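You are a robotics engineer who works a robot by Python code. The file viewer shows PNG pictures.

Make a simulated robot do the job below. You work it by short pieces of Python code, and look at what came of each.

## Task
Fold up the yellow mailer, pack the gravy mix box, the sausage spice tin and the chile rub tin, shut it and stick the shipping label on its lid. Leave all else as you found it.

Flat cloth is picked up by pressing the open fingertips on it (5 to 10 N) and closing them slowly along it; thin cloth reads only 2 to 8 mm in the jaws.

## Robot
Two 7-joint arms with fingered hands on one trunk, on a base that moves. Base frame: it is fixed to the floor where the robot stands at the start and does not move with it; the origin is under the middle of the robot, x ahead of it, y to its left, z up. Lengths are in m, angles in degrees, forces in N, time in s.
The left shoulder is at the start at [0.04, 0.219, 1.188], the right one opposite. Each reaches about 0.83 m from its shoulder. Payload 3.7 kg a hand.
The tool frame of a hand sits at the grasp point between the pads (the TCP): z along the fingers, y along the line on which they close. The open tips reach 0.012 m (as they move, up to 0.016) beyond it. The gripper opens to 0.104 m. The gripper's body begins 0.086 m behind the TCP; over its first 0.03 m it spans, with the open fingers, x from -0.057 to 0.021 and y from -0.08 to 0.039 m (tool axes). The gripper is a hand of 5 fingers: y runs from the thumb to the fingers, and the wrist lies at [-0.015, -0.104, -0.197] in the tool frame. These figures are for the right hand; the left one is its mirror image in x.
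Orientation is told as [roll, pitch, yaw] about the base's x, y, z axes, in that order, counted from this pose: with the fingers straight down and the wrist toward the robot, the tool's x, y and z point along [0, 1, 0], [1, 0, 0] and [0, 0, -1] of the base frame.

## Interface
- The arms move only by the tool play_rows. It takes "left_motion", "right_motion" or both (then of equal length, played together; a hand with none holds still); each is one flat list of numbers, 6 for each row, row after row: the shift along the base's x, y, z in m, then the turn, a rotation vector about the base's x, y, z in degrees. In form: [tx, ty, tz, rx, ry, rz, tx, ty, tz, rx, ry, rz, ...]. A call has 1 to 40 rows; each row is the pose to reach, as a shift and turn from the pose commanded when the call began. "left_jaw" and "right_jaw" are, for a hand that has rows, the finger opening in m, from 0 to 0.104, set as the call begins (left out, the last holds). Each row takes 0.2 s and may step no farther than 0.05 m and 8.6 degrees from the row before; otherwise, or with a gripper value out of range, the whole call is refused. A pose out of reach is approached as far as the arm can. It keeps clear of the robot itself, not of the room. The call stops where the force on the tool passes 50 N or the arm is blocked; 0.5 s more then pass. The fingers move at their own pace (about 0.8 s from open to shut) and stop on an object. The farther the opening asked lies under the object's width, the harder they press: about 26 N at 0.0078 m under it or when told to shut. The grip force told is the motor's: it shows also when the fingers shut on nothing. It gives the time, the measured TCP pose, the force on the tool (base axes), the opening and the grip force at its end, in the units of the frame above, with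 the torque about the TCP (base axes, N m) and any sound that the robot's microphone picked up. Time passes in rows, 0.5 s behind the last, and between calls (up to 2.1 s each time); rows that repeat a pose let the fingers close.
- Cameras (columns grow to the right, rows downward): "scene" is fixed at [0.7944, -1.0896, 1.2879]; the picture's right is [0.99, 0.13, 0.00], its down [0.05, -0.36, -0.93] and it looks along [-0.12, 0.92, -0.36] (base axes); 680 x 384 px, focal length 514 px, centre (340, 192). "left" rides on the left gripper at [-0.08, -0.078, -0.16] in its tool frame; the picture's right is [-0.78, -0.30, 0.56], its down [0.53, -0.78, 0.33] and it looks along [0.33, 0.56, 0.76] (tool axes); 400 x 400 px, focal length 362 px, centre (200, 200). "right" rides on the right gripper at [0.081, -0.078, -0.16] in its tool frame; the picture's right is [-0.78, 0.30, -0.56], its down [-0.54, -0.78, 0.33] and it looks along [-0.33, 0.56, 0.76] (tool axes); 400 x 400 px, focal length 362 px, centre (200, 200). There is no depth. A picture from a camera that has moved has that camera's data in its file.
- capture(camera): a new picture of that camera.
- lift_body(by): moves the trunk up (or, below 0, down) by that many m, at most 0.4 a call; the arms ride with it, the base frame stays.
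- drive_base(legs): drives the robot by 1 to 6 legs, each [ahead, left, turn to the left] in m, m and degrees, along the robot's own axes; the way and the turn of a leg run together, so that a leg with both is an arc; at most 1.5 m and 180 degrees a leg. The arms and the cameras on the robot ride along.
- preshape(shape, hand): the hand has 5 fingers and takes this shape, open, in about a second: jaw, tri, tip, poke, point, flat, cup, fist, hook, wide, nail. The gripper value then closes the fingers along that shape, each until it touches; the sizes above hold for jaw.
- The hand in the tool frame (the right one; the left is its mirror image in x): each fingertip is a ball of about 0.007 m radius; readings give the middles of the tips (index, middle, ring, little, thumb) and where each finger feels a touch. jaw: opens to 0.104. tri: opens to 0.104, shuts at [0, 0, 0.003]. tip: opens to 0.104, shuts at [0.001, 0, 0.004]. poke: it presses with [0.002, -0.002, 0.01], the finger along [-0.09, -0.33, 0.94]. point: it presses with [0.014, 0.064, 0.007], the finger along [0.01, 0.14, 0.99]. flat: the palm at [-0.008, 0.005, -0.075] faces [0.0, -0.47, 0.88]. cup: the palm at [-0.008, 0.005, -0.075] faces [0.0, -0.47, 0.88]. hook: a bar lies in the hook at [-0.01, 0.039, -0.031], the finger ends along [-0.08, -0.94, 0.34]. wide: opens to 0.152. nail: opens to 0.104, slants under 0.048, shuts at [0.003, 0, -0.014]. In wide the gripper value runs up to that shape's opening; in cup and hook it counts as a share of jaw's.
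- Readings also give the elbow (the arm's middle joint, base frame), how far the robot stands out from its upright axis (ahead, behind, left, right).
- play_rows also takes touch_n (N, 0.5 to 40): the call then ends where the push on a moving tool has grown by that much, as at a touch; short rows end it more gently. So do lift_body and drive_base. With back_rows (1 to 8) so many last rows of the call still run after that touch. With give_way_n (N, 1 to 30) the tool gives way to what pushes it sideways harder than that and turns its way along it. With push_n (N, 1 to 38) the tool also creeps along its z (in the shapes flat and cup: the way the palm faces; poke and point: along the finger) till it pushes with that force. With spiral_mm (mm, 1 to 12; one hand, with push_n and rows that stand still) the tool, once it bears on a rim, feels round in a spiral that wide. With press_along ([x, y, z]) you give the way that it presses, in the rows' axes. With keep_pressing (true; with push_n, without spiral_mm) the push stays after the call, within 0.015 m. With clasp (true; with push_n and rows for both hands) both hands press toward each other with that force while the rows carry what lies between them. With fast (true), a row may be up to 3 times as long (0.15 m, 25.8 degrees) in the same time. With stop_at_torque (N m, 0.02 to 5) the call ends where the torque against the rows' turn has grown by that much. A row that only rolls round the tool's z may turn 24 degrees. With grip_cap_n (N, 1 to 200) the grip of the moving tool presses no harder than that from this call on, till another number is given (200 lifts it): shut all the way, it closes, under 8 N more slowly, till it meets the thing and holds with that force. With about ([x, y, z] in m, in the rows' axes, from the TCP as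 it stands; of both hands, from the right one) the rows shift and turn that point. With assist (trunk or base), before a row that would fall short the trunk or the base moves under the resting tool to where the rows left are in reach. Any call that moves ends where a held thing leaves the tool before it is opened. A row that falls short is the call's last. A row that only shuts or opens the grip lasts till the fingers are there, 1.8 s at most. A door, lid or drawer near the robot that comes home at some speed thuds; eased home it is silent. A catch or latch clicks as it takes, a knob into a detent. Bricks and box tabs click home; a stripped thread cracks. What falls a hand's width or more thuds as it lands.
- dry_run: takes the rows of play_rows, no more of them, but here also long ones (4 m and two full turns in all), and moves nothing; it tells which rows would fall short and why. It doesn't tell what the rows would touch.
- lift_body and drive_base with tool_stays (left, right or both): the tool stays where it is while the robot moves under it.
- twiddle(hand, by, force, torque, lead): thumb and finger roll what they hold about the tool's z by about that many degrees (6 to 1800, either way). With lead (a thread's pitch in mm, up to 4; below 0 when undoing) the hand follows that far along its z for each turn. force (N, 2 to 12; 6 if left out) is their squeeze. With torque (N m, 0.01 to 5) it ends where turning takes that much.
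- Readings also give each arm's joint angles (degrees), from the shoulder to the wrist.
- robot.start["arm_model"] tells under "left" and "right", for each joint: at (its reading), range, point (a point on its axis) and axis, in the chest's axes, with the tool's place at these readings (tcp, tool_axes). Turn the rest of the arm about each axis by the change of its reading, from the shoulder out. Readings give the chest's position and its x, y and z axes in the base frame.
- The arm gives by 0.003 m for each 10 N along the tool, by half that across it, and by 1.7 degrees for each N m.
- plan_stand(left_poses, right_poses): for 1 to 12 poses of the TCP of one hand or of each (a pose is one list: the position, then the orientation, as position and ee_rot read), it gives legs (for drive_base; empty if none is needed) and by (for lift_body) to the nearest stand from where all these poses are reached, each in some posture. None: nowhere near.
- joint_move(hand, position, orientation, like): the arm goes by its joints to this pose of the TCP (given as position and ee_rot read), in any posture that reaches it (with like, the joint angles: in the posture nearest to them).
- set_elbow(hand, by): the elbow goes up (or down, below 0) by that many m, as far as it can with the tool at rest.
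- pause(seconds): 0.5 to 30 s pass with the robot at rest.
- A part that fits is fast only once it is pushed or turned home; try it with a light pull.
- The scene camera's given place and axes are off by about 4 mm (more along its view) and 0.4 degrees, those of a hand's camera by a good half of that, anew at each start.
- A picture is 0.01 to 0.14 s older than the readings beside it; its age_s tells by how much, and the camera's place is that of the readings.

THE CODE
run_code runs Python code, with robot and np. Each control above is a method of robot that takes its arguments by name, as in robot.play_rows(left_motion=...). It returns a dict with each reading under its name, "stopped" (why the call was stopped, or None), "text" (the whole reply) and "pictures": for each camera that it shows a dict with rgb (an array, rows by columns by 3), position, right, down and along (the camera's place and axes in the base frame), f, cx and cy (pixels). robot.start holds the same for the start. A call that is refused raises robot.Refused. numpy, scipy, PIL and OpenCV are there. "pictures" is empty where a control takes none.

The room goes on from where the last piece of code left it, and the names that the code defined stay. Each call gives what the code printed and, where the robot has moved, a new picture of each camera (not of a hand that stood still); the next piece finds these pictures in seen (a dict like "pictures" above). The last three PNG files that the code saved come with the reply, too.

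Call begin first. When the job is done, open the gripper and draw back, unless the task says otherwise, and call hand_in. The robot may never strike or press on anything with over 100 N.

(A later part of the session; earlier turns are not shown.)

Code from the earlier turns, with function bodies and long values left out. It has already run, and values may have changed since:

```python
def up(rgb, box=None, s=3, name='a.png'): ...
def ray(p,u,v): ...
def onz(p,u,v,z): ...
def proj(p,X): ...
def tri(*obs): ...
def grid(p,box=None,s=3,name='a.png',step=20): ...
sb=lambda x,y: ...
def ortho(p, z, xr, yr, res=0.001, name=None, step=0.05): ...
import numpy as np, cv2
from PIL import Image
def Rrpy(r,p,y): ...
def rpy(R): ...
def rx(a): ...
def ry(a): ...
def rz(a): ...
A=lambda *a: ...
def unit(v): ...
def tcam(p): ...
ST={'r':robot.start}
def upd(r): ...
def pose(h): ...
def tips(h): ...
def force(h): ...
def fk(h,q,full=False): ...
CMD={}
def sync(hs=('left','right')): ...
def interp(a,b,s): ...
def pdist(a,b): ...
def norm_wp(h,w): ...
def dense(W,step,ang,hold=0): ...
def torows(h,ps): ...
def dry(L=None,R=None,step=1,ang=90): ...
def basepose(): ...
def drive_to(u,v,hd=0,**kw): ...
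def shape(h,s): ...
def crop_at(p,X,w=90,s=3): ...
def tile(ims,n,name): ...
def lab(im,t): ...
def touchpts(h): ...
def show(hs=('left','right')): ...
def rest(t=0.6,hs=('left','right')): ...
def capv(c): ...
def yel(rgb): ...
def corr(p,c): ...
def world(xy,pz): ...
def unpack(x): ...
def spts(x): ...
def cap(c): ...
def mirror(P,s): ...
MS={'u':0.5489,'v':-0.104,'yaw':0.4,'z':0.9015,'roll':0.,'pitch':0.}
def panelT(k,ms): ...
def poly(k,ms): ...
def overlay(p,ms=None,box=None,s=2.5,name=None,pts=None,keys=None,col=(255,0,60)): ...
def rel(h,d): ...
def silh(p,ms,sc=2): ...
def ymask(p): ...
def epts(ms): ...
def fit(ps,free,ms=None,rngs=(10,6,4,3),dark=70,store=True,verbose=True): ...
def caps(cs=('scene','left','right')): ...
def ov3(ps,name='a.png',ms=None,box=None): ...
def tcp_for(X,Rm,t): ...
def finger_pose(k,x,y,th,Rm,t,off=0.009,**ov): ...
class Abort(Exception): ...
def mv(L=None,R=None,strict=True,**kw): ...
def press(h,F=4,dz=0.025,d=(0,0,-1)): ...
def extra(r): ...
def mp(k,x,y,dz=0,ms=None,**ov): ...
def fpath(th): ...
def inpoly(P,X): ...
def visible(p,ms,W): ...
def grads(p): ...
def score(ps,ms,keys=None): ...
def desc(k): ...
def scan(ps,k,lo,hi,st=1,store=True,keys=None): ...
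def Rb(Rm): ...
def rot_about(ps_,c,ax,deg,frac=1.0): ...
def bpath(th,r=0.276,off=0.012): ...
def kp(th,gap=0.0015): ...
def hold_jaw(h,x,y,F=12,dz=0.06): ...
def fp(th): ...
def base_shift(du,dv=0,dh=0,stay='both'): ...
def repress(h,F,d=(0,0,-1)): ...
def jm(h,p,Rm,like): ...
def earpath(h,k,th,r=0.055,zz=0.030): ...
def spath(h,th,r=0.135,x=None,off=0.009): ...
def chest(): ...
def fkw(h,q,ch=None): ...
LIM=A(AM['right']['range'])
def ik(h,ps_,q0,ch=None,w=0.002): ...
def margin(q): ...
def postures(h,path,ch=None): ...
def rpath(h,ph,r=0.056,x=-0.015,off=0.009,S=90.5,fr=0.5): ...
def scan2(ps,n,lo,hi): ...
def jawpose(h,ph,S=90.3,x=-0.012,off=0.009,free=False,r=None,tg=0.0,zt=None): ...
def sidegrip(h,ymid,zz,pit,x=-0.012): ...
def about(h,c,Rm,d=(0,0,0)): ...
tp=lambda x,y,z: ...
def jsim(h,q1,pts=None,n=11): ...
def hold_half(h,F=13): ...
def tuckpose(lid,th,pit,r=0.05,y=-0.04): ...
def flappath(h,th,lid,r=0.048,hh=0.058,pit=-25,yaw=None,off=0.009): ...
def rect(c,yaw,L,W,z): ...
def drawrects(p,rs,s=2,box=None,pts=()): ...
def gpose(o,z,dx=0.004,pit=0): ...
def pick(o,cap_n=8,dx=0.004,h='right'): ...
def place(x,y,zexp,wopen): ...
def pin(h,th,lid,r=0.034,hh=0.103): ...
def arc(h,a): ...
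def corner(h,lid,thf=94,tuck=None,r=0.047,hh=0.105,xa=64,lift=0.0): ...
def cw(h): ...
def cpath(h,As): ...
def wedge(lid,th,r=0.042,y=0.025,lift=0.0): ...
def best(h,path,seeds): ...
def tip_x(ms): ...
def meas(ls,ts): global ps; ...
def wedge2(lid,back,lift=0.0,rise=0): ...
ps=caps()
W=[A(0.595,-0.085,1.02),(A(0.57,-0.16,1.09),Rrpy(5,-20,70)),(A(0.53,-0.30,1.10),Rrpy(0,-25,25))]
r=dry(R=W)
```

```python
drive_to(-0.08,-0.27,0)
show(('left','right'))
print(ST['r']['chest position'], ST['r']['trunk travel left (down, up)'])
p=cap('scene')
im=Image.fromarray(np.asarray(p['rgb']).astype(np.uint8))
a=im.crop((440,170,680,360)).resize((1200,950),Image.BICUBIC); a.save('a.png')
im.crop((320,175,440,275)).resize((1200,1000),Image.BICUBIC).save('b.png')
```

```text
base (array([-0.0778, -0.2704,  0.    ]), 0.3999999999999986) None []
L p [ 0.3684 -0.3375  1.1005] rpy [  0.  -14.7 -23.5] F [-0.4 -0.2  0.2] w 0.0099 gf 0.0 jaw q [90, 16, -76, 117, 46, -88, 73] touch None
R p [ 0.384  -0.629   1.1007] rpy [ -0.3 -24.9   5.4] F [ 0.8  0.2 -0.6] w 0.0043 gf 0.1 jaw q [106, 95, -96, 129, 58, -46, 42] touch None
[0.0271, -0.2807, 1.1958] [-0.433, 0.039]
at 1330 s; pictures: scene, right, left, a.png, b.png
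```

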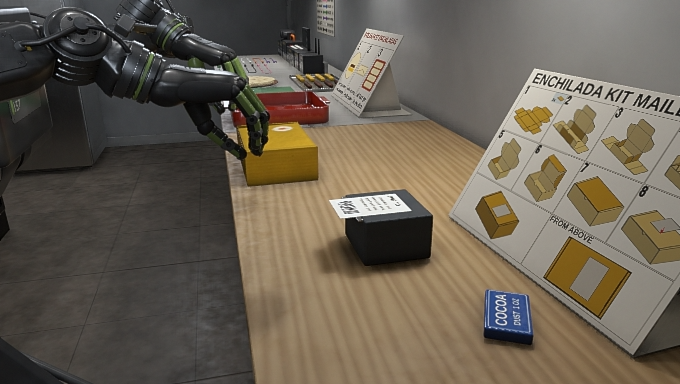

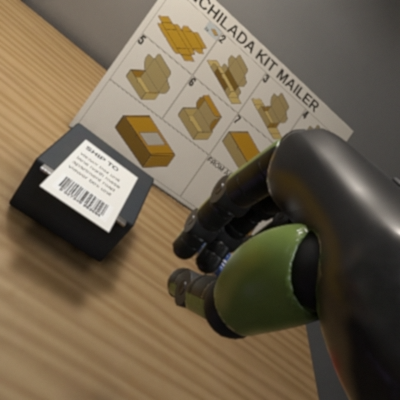

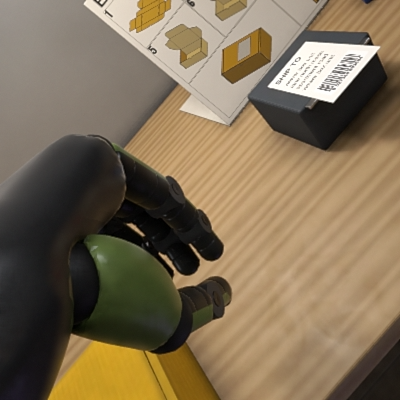

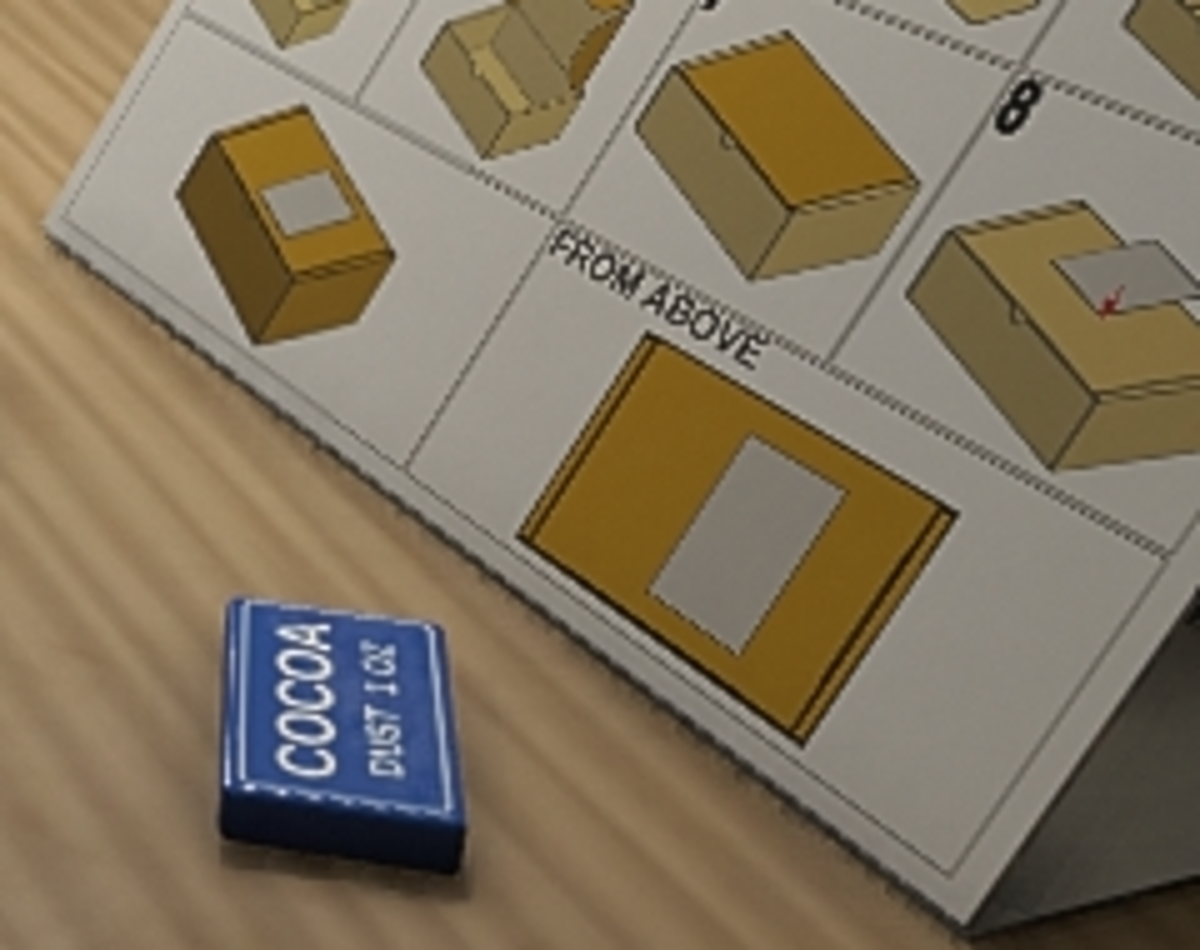

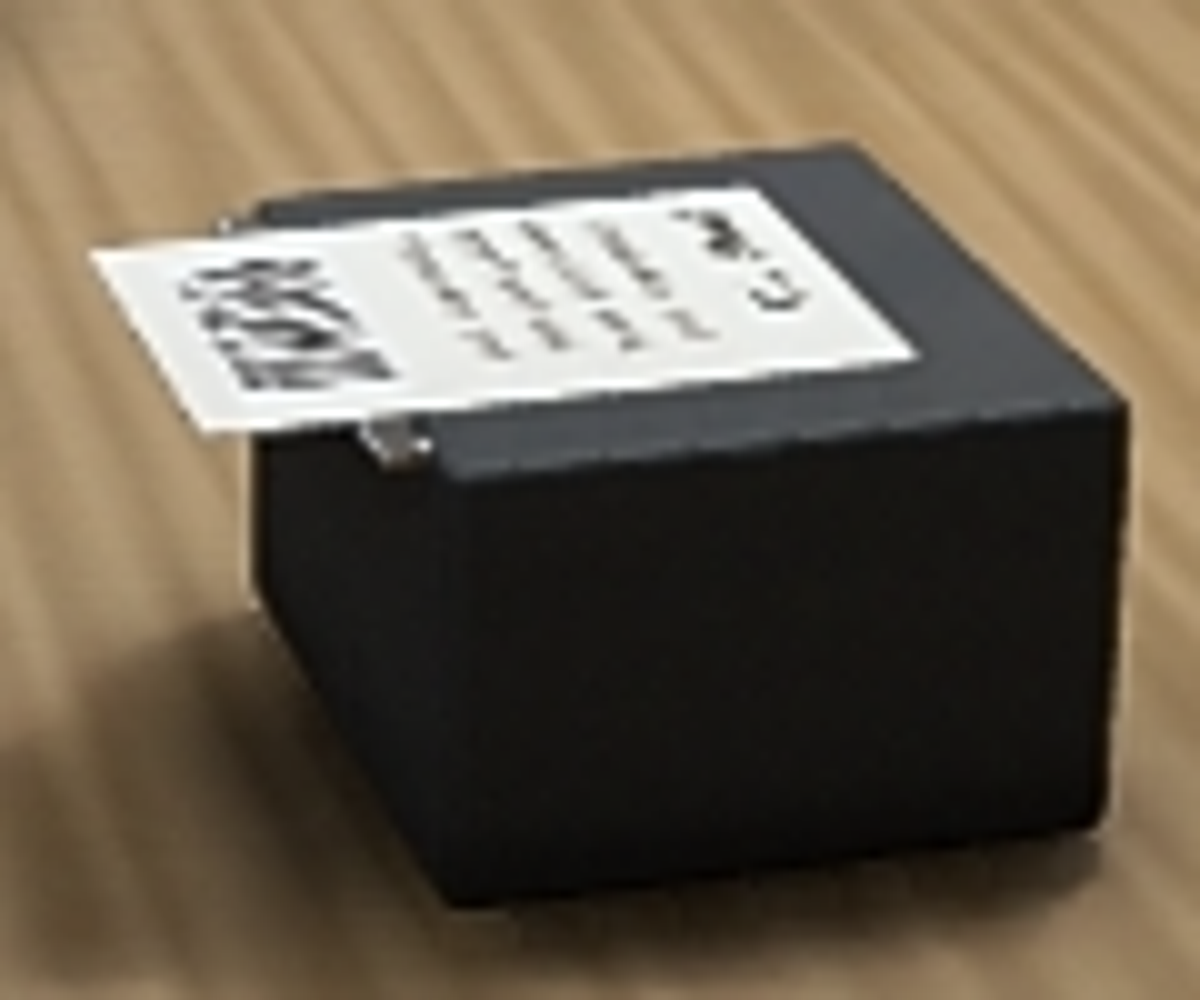

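```python
H=cv2.getPerspectiveTransform(np.float32([[648,335],[958,514],[803,745],[517,537]]),np.float32([[0.0785,0.12],[0.0785,-0.12],[-0.0785,-0.12],[-0.0785,0.12]]))
q=cv2.perspectiveTransform(np.float32([[[752,434],[849,491],[740,657],[649,592]]]),H)[0]; print(q, q.mean(0))
ps=caps()
def crop(p,box,s):
    im=Image.fromarray(np.asarray(p['rgb']).astype(np.uint8)).crop(box); return np.asarray(im.resize((im.width*s,im.height*s),Image.BICUBIC))
Image.fromarray(np.hstack([crop(ps[1],(240,10,400,170),4),crop(ps[2],(0,110,160,270),4)])).save('a.png')
```

```text
[[ 0.0579  0.0167]
 [ 0.0584 -0.0574]
 [-0.0582 -0.0581]
 [-0.0579  0.0162]] [ 0.     -0.0207]
at 1330 s; pictures: a.png
```

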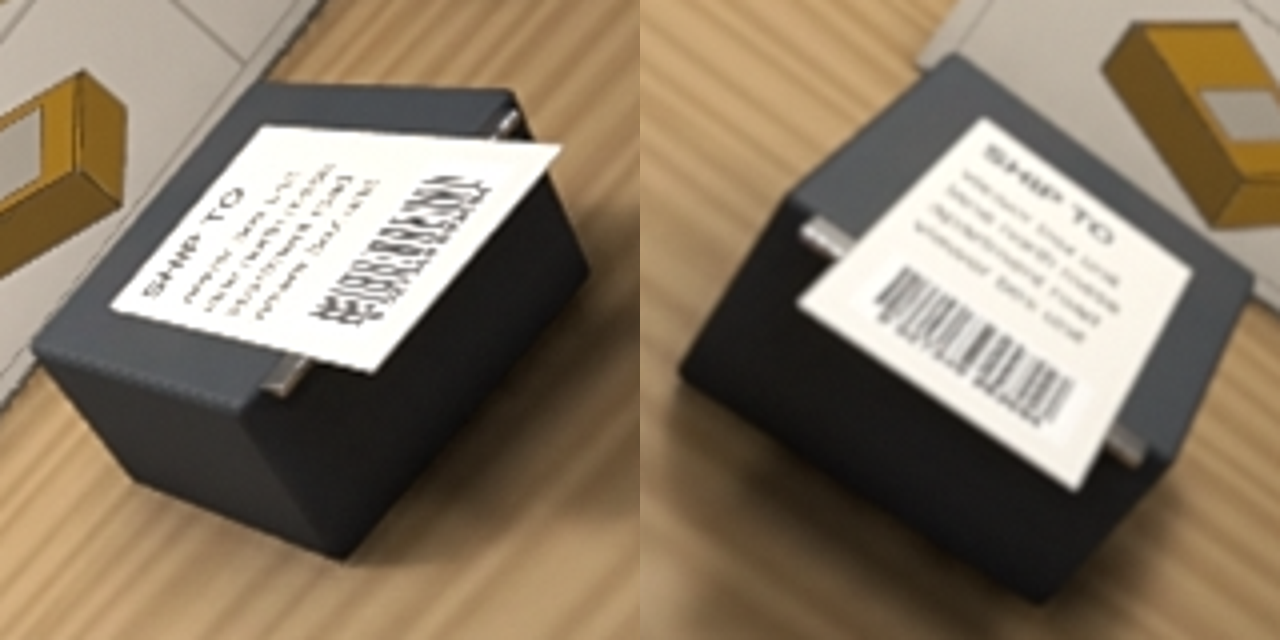

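```python
S,Lc,Rc=ps
def l_(x,y): return (Lc,240+x/4,10+y/4)
def r_(x,y): return (Rc,(x-640)/4,110+y/4)
def s_(x,y): return (S,320+x/10,175+y/10)
pts={'near left':[l_(373,374),r_(797,303),s_(86,251)],'near right':[l_(562,145),r_(1077,492),s_(205,437)],
'far right':[l_(261,125),r_(1194,270),s_(922,357)],'far left':[l_(109,309),r_(985,117),s_(752,185)],
'pr near left':[l_(241,412),r_(787,194),s_(262,203)],'pr near right':[l_(512,90),r_(1174,460),s_(455,482)],'pr far left':[l_(33,347),r_(955,53),s_(850,140)],
'bar left':[l_(284,391),r_(803,231)],'bar right':[l_(521,112),r_(1133,462)]}
LAB={}
for k,o in pts.items():
    X,e=tri(*o); X2,e2=tri(*o[:2]); print(k,X.round(4),e,'|',X2.round(4),e2); LAB[k]=X
```

```text
near left [ 0.513  -0.5237  0.9773] [0.0015, 0.0017, 0.0031] | [ 0.5108 -0.5237  0.9773] [0.0002, 0.0002]
near right [ 0.5146 -0.6006  0.9775] [0.0008, 0.0023, 0.0029] | [ 0.5128 -0.6004  0.9772] [0.0009, 0.0009]
far right [ 0.6297 -0.5991  0.9778] [0.0011, 0.0018, 0.0027] | [ 0.627  -0.5986  0.9779] [0.0005, 0.0005]
far left [ 0.6285 -0.5227  0.9772] [0.0015, 0.0016, 0.003] | [ 0.6269 -0.5228  0.9765] [0.0001, 0.0001]
pr near left [ 0.5475 -0.5035  0.9744] [0.002, 0.0018, 0.0034] | [ 0.5438 -0.5034  0.9752] [0.0, 0.0]
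pr near right [ 0.5483 -0.6198  0.9753] [0.0014, 0.0015, 0.0025] | [ 0.5446 -0.6187  0.9767] [0.0002, 0.0002]
pr far left [ 0.6528 -0.5028  0.975 ] [0.002, 0.002, 0.0039] | [ 0.6494 -0.5028  0.9748] [0.0001, 0.0001]
bar left [ 0.5344 -0.5126  0.9763] [0.0001, 0.0001] | [ 0.5344 -0.5126  0.9763] [0.0001, 0.0001]
bar right [ 0.5322 -0.6089  0.9788] [0.0008, 0.0008] | [ 0.5322 -0.6089  0.9788] [0.0008, 0.0008]
at 1330 s; pictures: none, as the robot has not moved
```

```python
print(LIM)
for th in (65,72,78):
    Rg=Rrpy(0,-th,0.7)
    path=[(A(0.42,-0.562,1.05),Rg),(A(0.46,-0.562,0.977),Rg),(A(0.517,-0.562,0.977),Rg),(A(0.52,-0.562,1.08),Rrpy(0,-55,0))]
    print(th); postures('right',path)
print(ST['r']['right_joint angles'])
```

```text
[[ -66.  170.]
 [ -23.  147.]
 [-147.  147.]
 [   2.  144.]
 [-164.  164.]
 [-115.  115.]
 [-172.  172.]]
65
[ -8.  17.  12. 130.  15. -21.   6.] -> [ 18.  20.   4. 116.  14. -42.   8.] margin 14 True elbow [-0.06 -0.59  0.89] [ 0.07 -0.6   0.92]
[ 22.  76. -52. 130. -54. -57. 115.] -> [ 50.  67. -60. 116. -19. -46.  92.] margin 14 True elbow [ 0.01 -0.79  1.12] [ 0.08 -0.77  1.11]
[  4. -15.  31. 130.  52. -44. -52.] -> [ 31. -18.  34. 116.  25. -58. -46.] margin 5 True elbow [ 0.   -0.42  0.89] [ 0.13 -0.4   0.94]
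[ -10.   46.   -4.  130.  138.   30. -100.] -> [ 37.  62. -43. 116. 164.  43. -99.] margin 0 True elbow [-0.05 -0.72  0.98] [ 0.07 -0.76  1.08]
[ -0.  67. -25. 130. -53. -48. 106.] -> [ 38.  63. -45. 116. -16. -44.  83.] margin 14 True elbow [-0.02 -0.78  1.07] [ 0.07 -0.76  1.08]
[ 49.  79. -82. 130. -54. -62. 119.] -> [ 68.  69. -82. 116. -22. -48. 102.] margin 14 True elbow [ 0.03 -0.8   1.14] [ 0.09 -0.78  1.15]
[-10.  45.  -3. 130. -40. -29.  78.] -> [ 24.  51. -22. 116.  -8. -40.  60.] margin 14 True elbow [-0.06 -0.71  0.97] [ 0.07 -0.73  1.02]
[  4. -15.  31. 130.  52. -44. -52.] -> [ 31. -18.  34. 116.  25. -58. -46.] margin 5 True elbow [ 0.   -0.42  0.89] [ 0.13 -0.4   0.94]
72
[-10.  16.  11. 126.  18.  -9.   1.] -> [ 18.  20.   4. 116.  14. -42.   7.] margin 18 True elbow [-0.07 -0.58  0.89] [ 0.07 -0.6   0.92]
[ 27.  74. -62. 126. -65. -63. 122.] -> [ 57.  68. -68. 116. -20. -47.  96.] margin 18 True elbow [ 0.02 -0.79  1.11] [ 0.08 -0.78  1.13]
[ -1. -10.  27. 126.  68. -32. -64.] -> [ 35. -23.  39. 116.  25. -61. -53.] margin 0 True elbow [-0.02 -0.44  0.88] [ 0.14 -0.38  0.96]
[-12.  31.   2. 126. 125.  15. -97.] -> [ 37.  62. -43. 116. 164.  43. -99.] margin 0 True elbow [-0.07 -0.65  0.93] [ 0.07 -0.76  1.08]
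[  0.  65. -29. 126. -68. -50. 116.] -> [ 43.  65. -51. 116. -18. -44.  87.] margin 18 True elbow [-0.02 -0.77  1.05] [ 0.08 -0.77  1.1 ]
[ 49.  76. -87. 126. -64. -68. 125.] -> [ 73.  69. -87. 116. -22. -49. 104.] margin 18 True elbow [ 0.04 -0.79  1.13] [ 0.09 -0.78  1.16]
[-12.  30.   3. 126. -54. -15.  81.] -> [ 36.  62. -42. 116. -16. -43.  81.] margin 18 True elbow [-0.07 -0.65  0.92] [ 0.07 -0.76  1.08]
[ -0. -11.  28. 126.  68. -33. -64.] -> [ 35. -23.  39. 116.  25. -61. -53.] margin 0 True elbow [-0.02 -0.44  0.88] [ 0.14 -0.38  0.96]
78
[-10.  16.   9. 122.  20.   2.  -1.] -> [ 18.  20.   4. 116.  14. -42.   8.] margin 22 True elbow [-0.07 -0.58  0.89] [ 0.07 -0.6   0.92]
[ 31.  72. -69. 122. -74. -68. 127.] -> [ 62.  69. -75. 116. -21. -47.  99.] margin 22 True elbow [ 0.03 -0.79  1.1 ] [ 0.09 -0.78  1.14]
[ -6.  -1.  20. 122.  93. -17. -83.] -> [ 35. -23.  39. 116.  25. -61. -53.] margin 0 True elbow [-0.05 -0.49  0.88] [ 0.14 -0.38  0.96]
[ -9.  11.  12. 122. 114.  -5. -98.] -> [ 37.  62. -43. 116. 164.  43. -99.] margin 0 True elbow [-0.07 -0.55  0.89] [ 0.07 -0.76  1.08]
[  3.  64. -34. 122. -79. -55. 123.] -> [ 47.  66. -56. 116. -19. -45.  90.] margin 22 True elbow [-0.01 -0.77  1.05] [ 0.08 -0.77  1.11]
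[ 51.  73. -92. 122. -71. -74. 129.] -> [ 76.  69. -91. 116. -23. -49. 106.] margin 22 True elbow [ 0.05 -0.79  1.13] [ 0.09 -0.78  1.16]
[ -9.  11.  13. 122. -67.   5.  83.] -> [  35.  -23.   39.  116. -155.   61.  127.] margin 0 True elbow [-0.07 -0.55  0.89] [ 0.14 -0.38  0.96]
[ -3.  -8.  25. 122.  88. -27. -83.] -> [ 35. -23.  39. 116.  25. -61. -53.] margin 0 True elbow [-0.04 -0.45  0.88] [ 0.14 -0.38  0.96]
[106.2, 95.2, -96.2, 129.1, 58.3, -46.3, 41.8]
at 1330 s; pictures: none, as the robot has not moved
```

```python
P0=(A(0.44,-0.562,1.08),Rrpy(0,-65,0.7))
q,e=ik('right',P0,[10,30,-10,125,5,-25,30]); print(q.round(),e)
jsim('right',q)
```

```text
[ -2.  28.   6. 129.  -1. -27.  29.] 0.00024816684926364966
0.0 tcp [ 0.383 -0.627  1.103] tips max u 0.394 mid [ 0.394 -0.637  1.104] elbow [-0.04 -0.81  1.19]
0.1 tcp [ 0.406 -0.588  1.114] tips max u 0.42 mid [ 0.418 -0.597  1.117] elbow [-0.01 -0.8   1.2 ]
0.2 tcp [ 0.424 -0.54   1.122] tips max u 0.441 mid [ 0.437 -0.546  1.126] elbow [ 0.03 -0.8   1.2 ]
0.3 tcp [ 0.435 -0.489  1.128] tips max u 0.454 mid [ 0.449 -0.493  1.133] elbow [ 0.06 -0.79  1.18]
0.4 tcp [ 0.441 -0.444  1.135] tips max u 0.46 mid [ 0.454 -0.447  1.141] elbow [ 0.09 -0.78  1.15]
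0.5 tcp [ 0.443 -0.412  1.144] tips max u 0.462 mid [ 0.455 -0.416  1.151] elbow [ 0.1  -0.76  1.11]
0.6 tcp [ 0.445 -0.4    1.152] tips max u 0.463 mid [ 0.457 -0.404  1.16 ] elbow [ 0.1  -0.74  1.06]
0.7 tcp [ 0.45  -0.409  1.155] tips max u 0.466 mid [ 0.461 -0.415  1.163] elbow [ 0.09 -0.72  1.02]
0.8 tcp [ 0.455 -0.442  1.146] tips max u 0.468 mid [ 0.465 -0.449  1.154] elbow [ 0.06 -0.69  0.98]
0.9 tcp [ 0.454 -0.494  1.121] tips max u 0.464 mid [ 0.464 -0.503  1.129] elbow [ 0.02 -0.67  0.94]
1.0 tcp [ 0.44  -0.562  1.08 ] tips max u 0.448 mid [ 0.448 -0.573  1.087] elbow [-0.03 -0.64  0.92]
at 1330 s; pictures: none, as the robot has not moved
```

```python
mv(L=[(A(0.40,-0.12,1.12),Rrpy(0,-20,-15))])
jm('right',P0[0],P0[1],q.round().tolist())
mv(R=[P0],rj=0.035,hold=4)
print(tips('right'), ST['r']['right_elbow'])
```

```text
L p [ 0.404  -0.1201  1.1184] rpy [ -0.3 -19.9 -14.8] F [-0.   0.5  0.2] w 0.0099 gf 0.1 jaw q [84, 56, -67, 130, 51, -75, 59] touch None
R p [ 0.4395 -0.5634  1.0793] rpy [ -0.5 -64.9   1.2] F [-0.   1.   0.3] w 0.0043 gf 0.1 jaw q [33, 77, -55, 130, -44, -54, 110] touch None
None []
R p [ 0.4393 -0.5606  1.0804] rpy [  0.8 -65.    0.1] F [ 0.  -0.1 -0.1] w 0.0352 gf 0.0 jaw q [33, 77, -55, 130, -44, -55, 110] touch None
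[[ 0.4523 -0.5543  1.1014]
 [ 0.4531 -0.5719  1.1005]
 [ 0.45   -0.589   1.1029]
 [ 0.4402 -0.6034  1.1093]
 [ 0.4315 -0.5605  1.0558]] [0.3047, -0.732, 1.1227]
at 1337 s; pictures: scene, right, left
```

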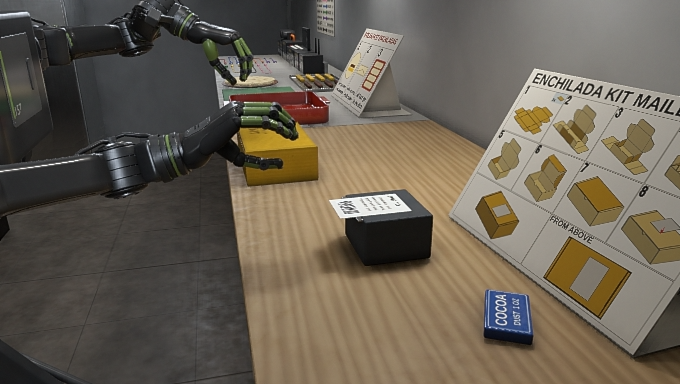

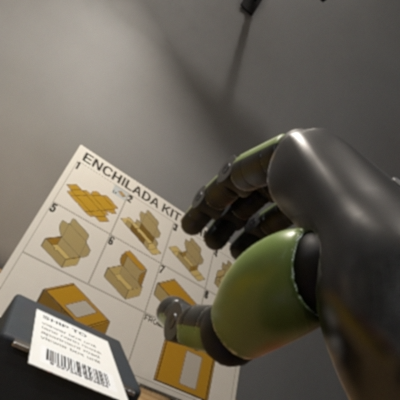

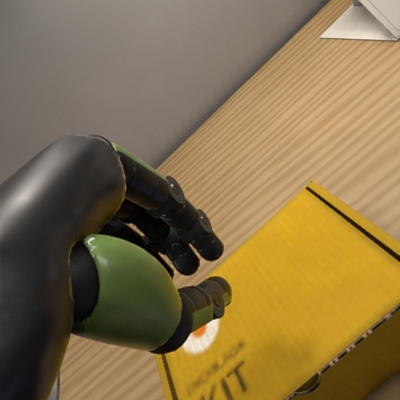

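```python
Rg=Rrpy(0,-72,0.7)
W=[(A(0.455,-0.562,1.03),Rg),(A(0.475,-0.562,0.9785),Rg)]
r=dry(R=W+[(A(0.52,-0.562,0.9785),Rg)])
if 'every row' in r['text']:
    mv(R=W[:1],step=0.02); r=mv(R=W[1:],step=0.005,touch_n=5); print(r['stopped'])
    mv(L=[(A(0.40,-0.34,1.07),Rrpy(0,-20,-25))])
ps=caps()
def ovpts(p,P,s=1,box=None,col=(255,0,0),closed=True):
    im=Image.fromarray(np.asarray(p['rgb']).astype(np.uint8))
    if box is None: box=(0,0,im.width,im.height)
    im=im.crop(box); im=np.ascontiguousarray(np.asarray(im.resize((int(im.width*s),int(im.height*s)),Image.BICUBIC)))
    for Q in P:
        uv=(proj(p,A(Q))-A(box[:2]))*s
        cv2.polylines(im,[np.round(uv*8).astype(np.int32)],closed,col,1,cv2.LINE_AA,3)
    return im
LQ=A([[0.511,-0.5237,0.977],[0.512,-0.600,0.977],[0.628,-0.5988,0.977],[0.627,-0.5227,0.977]])
Image.fromarray(np.vstack([ovpts(ps[0],[LQ],5,(200,140,440,280)),np.hstack([ovpts(p,[LQ],1.5) for p in ps[1:]])])).save('a.png')
```

```text
every row is in reach
right fingertips at the last pose, as now bent (base frame): [[0.696, -0.326, 1.002], [0.702, -0.342, 1.001], [0.705, -0.359, 1.003], [0.7, -0.376, 1.008], [0.683, -0.337, 0.954]]
R p [ 0.4553 -0.5607  1.0309] rpy [  1.2 -71.9  -0.6] F [-0.4 -0.3 -0.1] w 0.0356 gf 0.1 jaw q [26, 68, -57, 119, -66, -58, 122] touch None
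R p [ 0.4755 -0.5605  0.9775] rpy [  1.1 -71.9  -0.5] F [ 1.2 -0.5  0.2] w 0.0356 gf 0.1 jaw q [25, 61, -59, 108, -74, -56, 128] touch None
None
L p [ 0.4013 -0.3397  1.0676] rpy [ -0.1 -19.9 -24.8] F [-0.1 -0.4 -0.6] w 0.0099 gf 0.0 jaw q [85, 18, -79, 116, 36, -81, 71] touch None
Traceback (most recent call last):
  File "code179", line 17, in <module>
    Image.fromarray(np.vstack([ovpts(ps[0],[LQ],5,(200,140,440,280)),np.hstack([ovpts(p,[LQ],1.5) for p in ps[1:]])])).save('a.png')
                               ~~~~~^^^^^^^^^^^^^^^^^^^^^^^^^^^^^^^^
  File "code179", line 14, in ovpts
    cv2.polylines(im,[np.round(uv*8).astype(np.int32)],closed,col,1,cv2.LINE_AA,3)
    ~~~~~~~~~~~~~^^^^^^^^^^^^^^^^^^^^^^^^^^^^^^^^^^^^^^^^^^^^^^^^^^^^^^^^^^^^^^^^^
cv2.error: OpenCV(4.12.0) :-1: error: (-5:Bad argument) in function 'polylines'
> Overload resolution failed:
>  - img marked as output argument, but provided NumPy array marked as readonly
>  - Expected Ptr<cv::UMat> for argument 'img'
at 1343 s; pictures: scene, right, left
```

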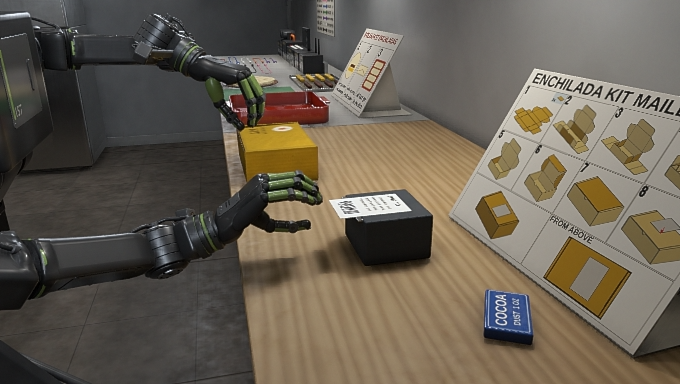

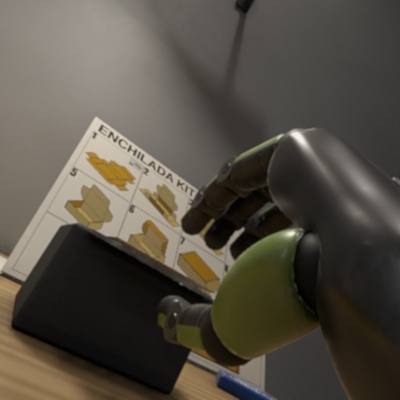

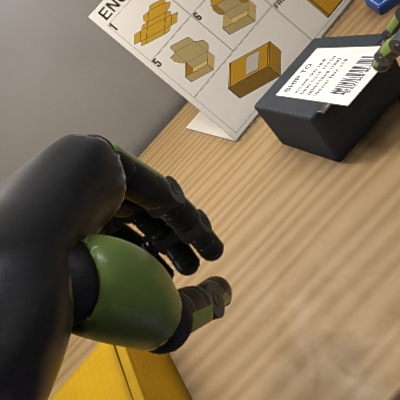

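```python
def ovpts(p,P,s=1,box=None,col=(255,0,0),closed=True):
    im=Image.fromarray(np.asarray(p['rgb']).astype(np.uint8))
    if box is None: box=(0,0,im.width,im.height)
    im=im.crop(box); im=np.array(im.resize((int(im.width*s),int(im.height*s)),Image.BICUBIC))
    for Q in P:
        uv=(proj(p,A(Q))-A(box[:2]))*s
        cv2.polylines(im,[np.round(uv*8).astype(np.int32)],closed,col,1,cv2.LINE_AA,3)
    return im
def lv(P=(),sb=(200,140,440,280),name='a.png'):
    global ps
    ps=caps()
    top=ovpts(ps[0],P,1200/(sb[2]-sb[0]),sb); bot=np.hstack([ovpts(p,P,1.5) for p in ps[1:]])
    top=np.pad(top,((0,0),(0,1200-top.shape[1]),(0,0)))
    Image.fromarray(np.vstack([top,bot])).save(name)
r=mv(R=[(A(0.519,-0.5625,0.9785),Rrpy(-0.5,-72,1.2))],step=0.004,touch_n=4); print(r['stopped'])
mv(L=[(A(0.41,-0.34,1.06),Rrpy(-8,-15,-35))])
print(tips('right'))
lv([LQ],(260,150,440,280))
```

```text
R p [ 0.5193 -0.5604  0.9791] rpy [  1.2 -71.8  -0.6] F [ 1.2 -0.2 -0.3] w 0.0356 gf 0.0 jaw q [31, 56, -59, 100, -73, -52, 129] touch None
None
L p [ 0.4111 -0.3394  1.0587] rpy [ -7.8 -15.2 -35. ] F [-1.4  0.3 -0.1] w 0.0099 gf 0.0 jaw q [82, 24, -76, 109, 50, -63, 55] touch None
[[ 0.5295 -0.5545  1.0012]
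 [ 0.5302 -0.5721  1.0003]
 [ 0.5267 -0.5892  1.0024]
 [ 0.5161 -0.6036  1.0075]
 [ 0.5142 -0.5605  0.9535]]
at 1346 s; pictures: scene, right, left, a.png
```

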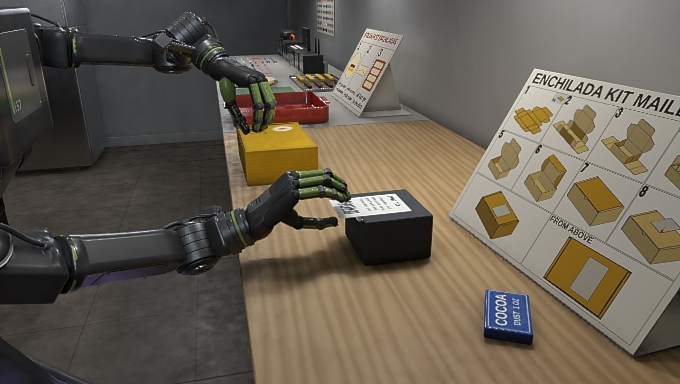

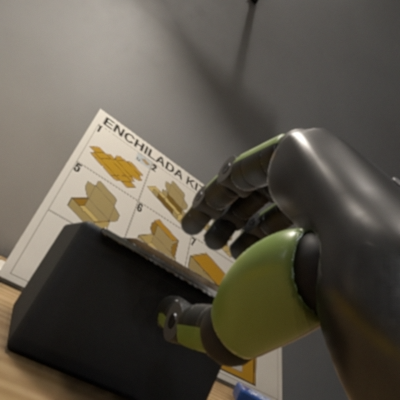

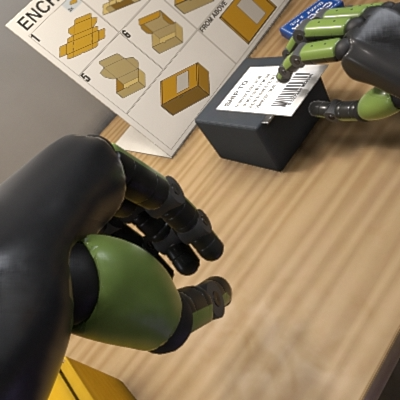

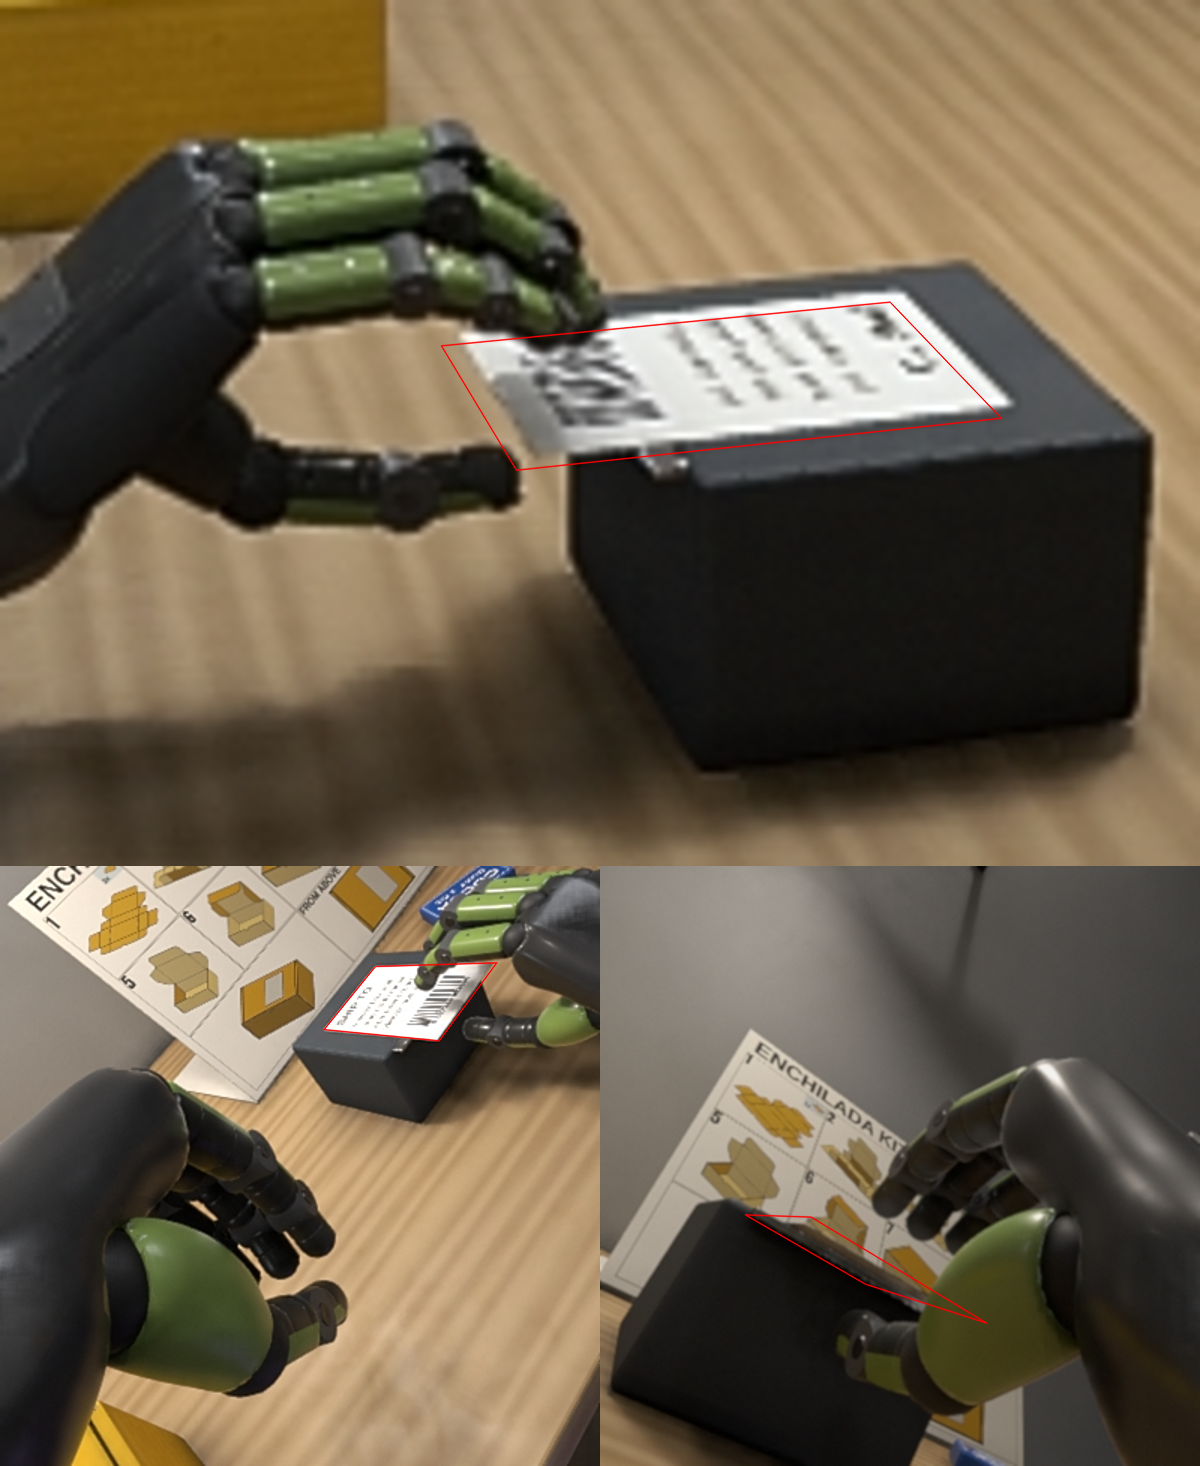

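```python
mv(R=[CMD['right']],rj=0.012,hold=4)
T=tips('right'); print(T)
def circ(c,r=0.007,n=16): 
    t=np.linspace(0,2*np.pi,n,endpoint=False); return A(c)+r*np.c_[np.cos(t),0*t,np.sin(t)]
lv([LQ,circ(T[0]),circ(T[4])],(290,170,390,245))
```

```text
R p [ 0.5192 -0.5607  0.9788] rpy [  1.2 -71.9  -0.6] F [-0.1 -0.1 -0.2] w 0.0123 gf 0.2 jaw q [31, 56, -60, 98, -75, -52, 131] touch None
[[ 0.5265 -0.5546  0.9895]
 [ 0.5272 -0.5717  0.9898]
 [ 0.5239 -0.5892  0.991 ]
 [ 0.5138 -0.6037  0.9981]
 [ 0.5178 -0.5608  0.9644]]
at 1348 s; pictures: scene, right, a.png
```

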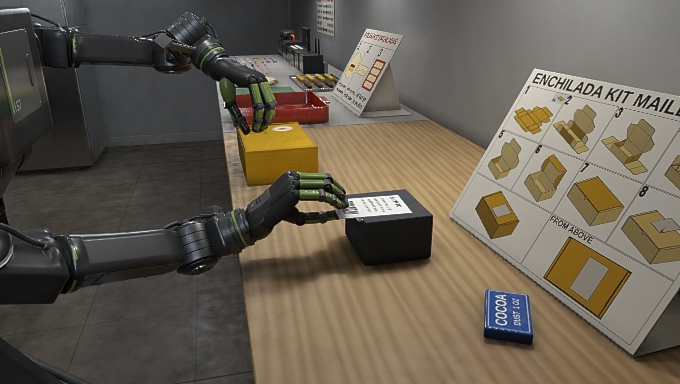

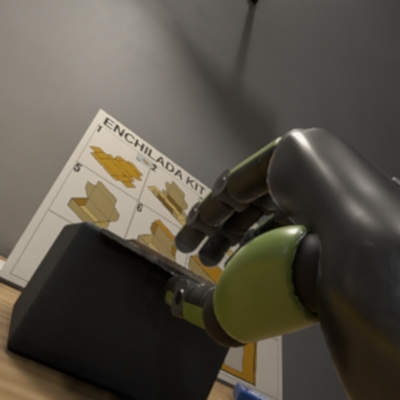

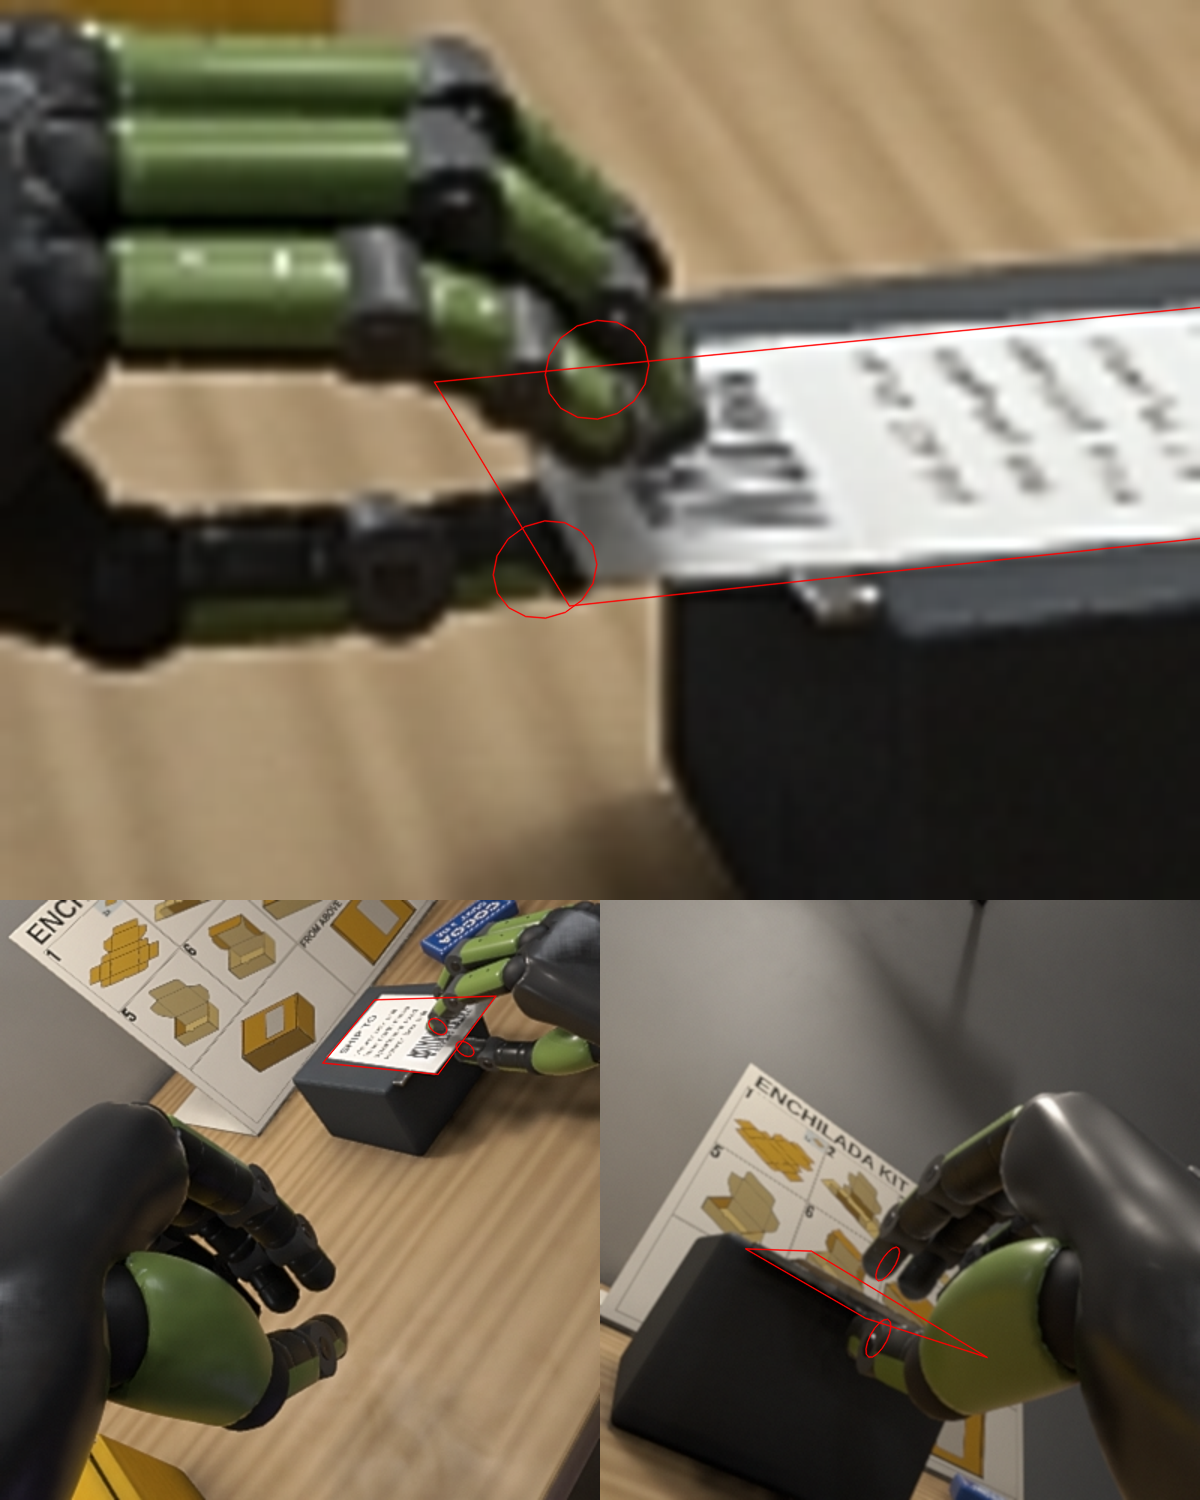

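```python
mv(R=[CMD['right'][0]+A(0.002,0,0)])
r=mv(R=[CMD['right']],rj=0.0,hold=7)
print(r['text'])
T=tips('right'); print(T)
lv([LQ],(290,170,430,245))
```

```text
R p [ 0.5211 -0.5612  0.9788] rpy [  1.2 -71.8  -0.6] F [ 0.2  0.  -0.1] w 0.0122 gf 0.1 jaw q [31, 56, -60, 98, -75, -52, 131] touch None
R p [ 0.523  -0.5625  0.9795] rpy [ -0.  -72.5   0.6] F [ 0.1 -0.   1.6] w 0.0 gf 26.0 jaw q [31, 55, -60, 98, -76, -52, 131] touch [[0.5278, -0.5559, 0.9783], [0.5275, -0.5723, 0.9782], [0.5251, -0.5892, 0.9766], None, [0.5226, -0.5621, 0.9792]]
time_s: 1351.6
left_position: [0.5055, -0.1684, 1.0584]
left_ee_rot: [-7.8, -15.2, -13.7]
left_contact_force: [0.0, -0.8, 0.0]
left_mean force: [-0.05, -0.01, -0.08]
left_torque: [0.01, -0.01, 0.0]
left_gripper_width: 0.0099
left_finger_force: 0.1
left_shape: jaw
left_fingertips: [[-0.0059, 0.0114, 0.0048], [0.011, 0.0104, 0.0029], [0.0272, 0.0122, 0.0], [0.042, 0.0145, -0.0118], [-0.0003, -0.0111, 0.0031]]
left_joint angles: [81.7, 24.3, -76.0, 109.3, 50.3, -62.7, 55.3]
left_elbow: [0.2132, 0.1494, 1.1564]
right_position: [0.6904, -0.3365, 0.9795]
right_ee_rot: [0.0, -72.5, 21.7]
right_contact_force: [0.0, 0.1, 3.7]
right_mean force: [0.07, 0.0, 1.62]
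right_torque: [-0.1, -0.2, -0.01]
right_gripper_width: 0.0
right_finger_force: 26.0
right_shape: jaw
right_fingertips: [[0.005, 0.0043, 0.0046], [-0.0109, 0.0052, 0.0031], [-0.0266, 0.002, 0.0006], [-0.0416, 0.0016, -0.012], [0.0003, -0.006, 0.0021]]
right_touch: [[0.0065, 0.0003, 0.005], [-0.0099, 0.0001, 0.0046], [-0.0267, -0.0022, 0.0026], -, [0.0004, -0.0004, -0.0003]]
right_joint angles: [31.1, 55.4, -59.9, 97.6, -75.7, -52.0, 131.1]
right_elbow: [0.3356, -0.6618, 1.0332]
right joints allow a turn about the tool's z of: [230.0, -120.0]
trunk travel left (down, up): [-0.433, 0.039]
robot x, y, heading: [0.0248, -0.2802, 21.5]
stands out: [0.613, 0.32, 0.395, 0.547]
chest position: [0.0263, -0.2779, 1.1959]
chest axes: [[0.931, 0.365, -0.0019], [-0.365, 0.931, 0.001], [0.0021, -0.0003, 1.0]]
[[ 0.5286 -0.5574  0.9822]
 [ 0.5276 -0.5733  0.9835]
 [ 0.5244 -0.5891  0.9812]
 [ 0.5124 -0.6042  0.9846]
 [ 0.5232 -0.5622  0.9731]]
at 1352 s; pictures: scene, right, a.png
```

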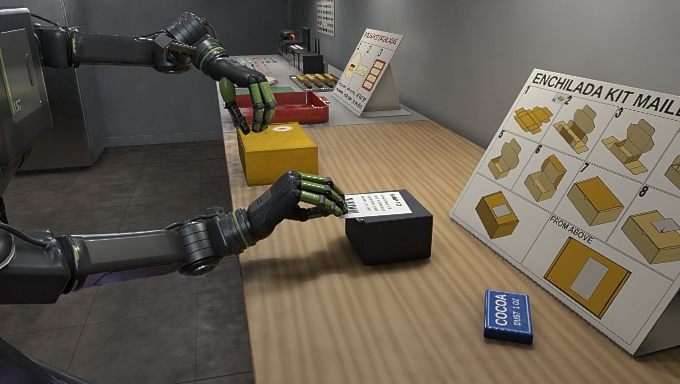

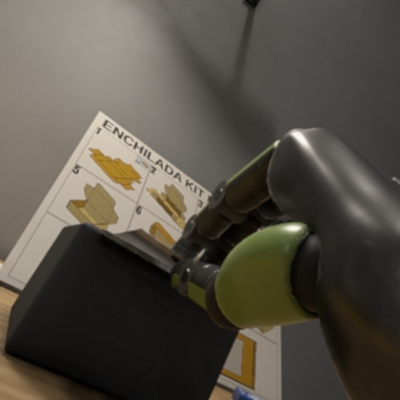

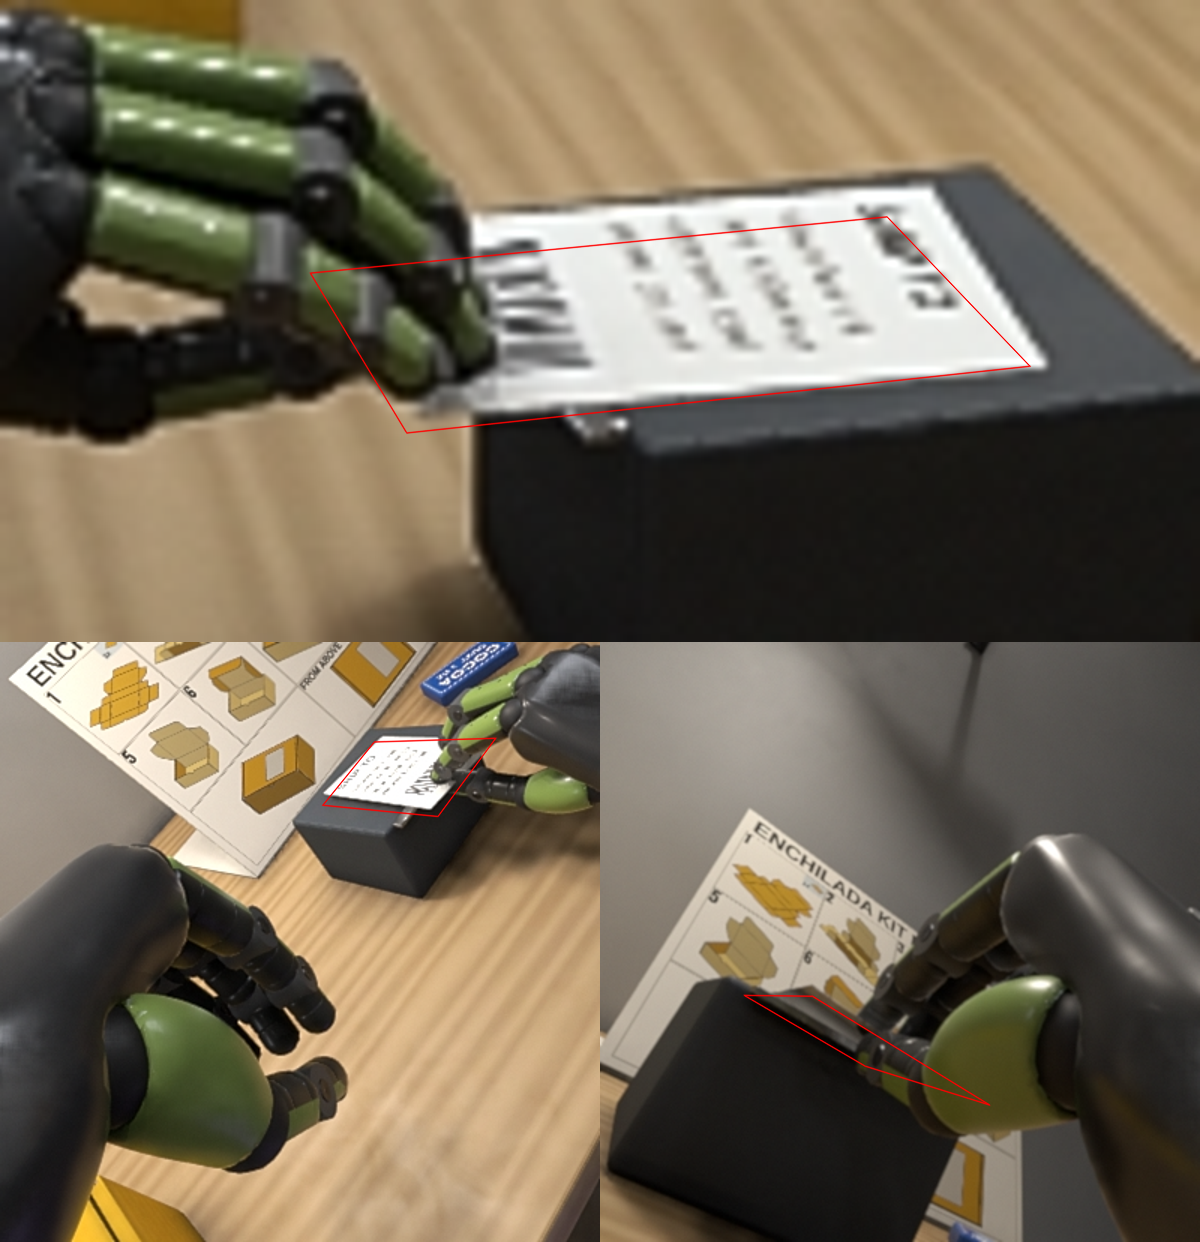

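```python
sync('right')
p0=CMD['right'][0]
r=mv(R=[p0+A(-0.002,0,0.008),p0+A(-0.012,0,0.025)],step=0.002,touch_n=6); print(r['stopped'])
lv([LQ],(290,150,440,245))
```

```text
R p [ 0.5092 -0.5609  1.0034] rpy [  0.8 -72.1  -0.3] F [-0.5  0.3  0.1] w 0.0 gf 25.8 jaw q [30, 59, -58, 104, -71, -52, 127] touch [[0.5143, -0.5549, 1.0041], [0.5116, -0.5694, 1.001], [0.5076, -0.5874, 0.9996], None, [0.5117, -0.5606, 1.0027]]
None
at 1355 s; pictures: scene, right, a.png
```

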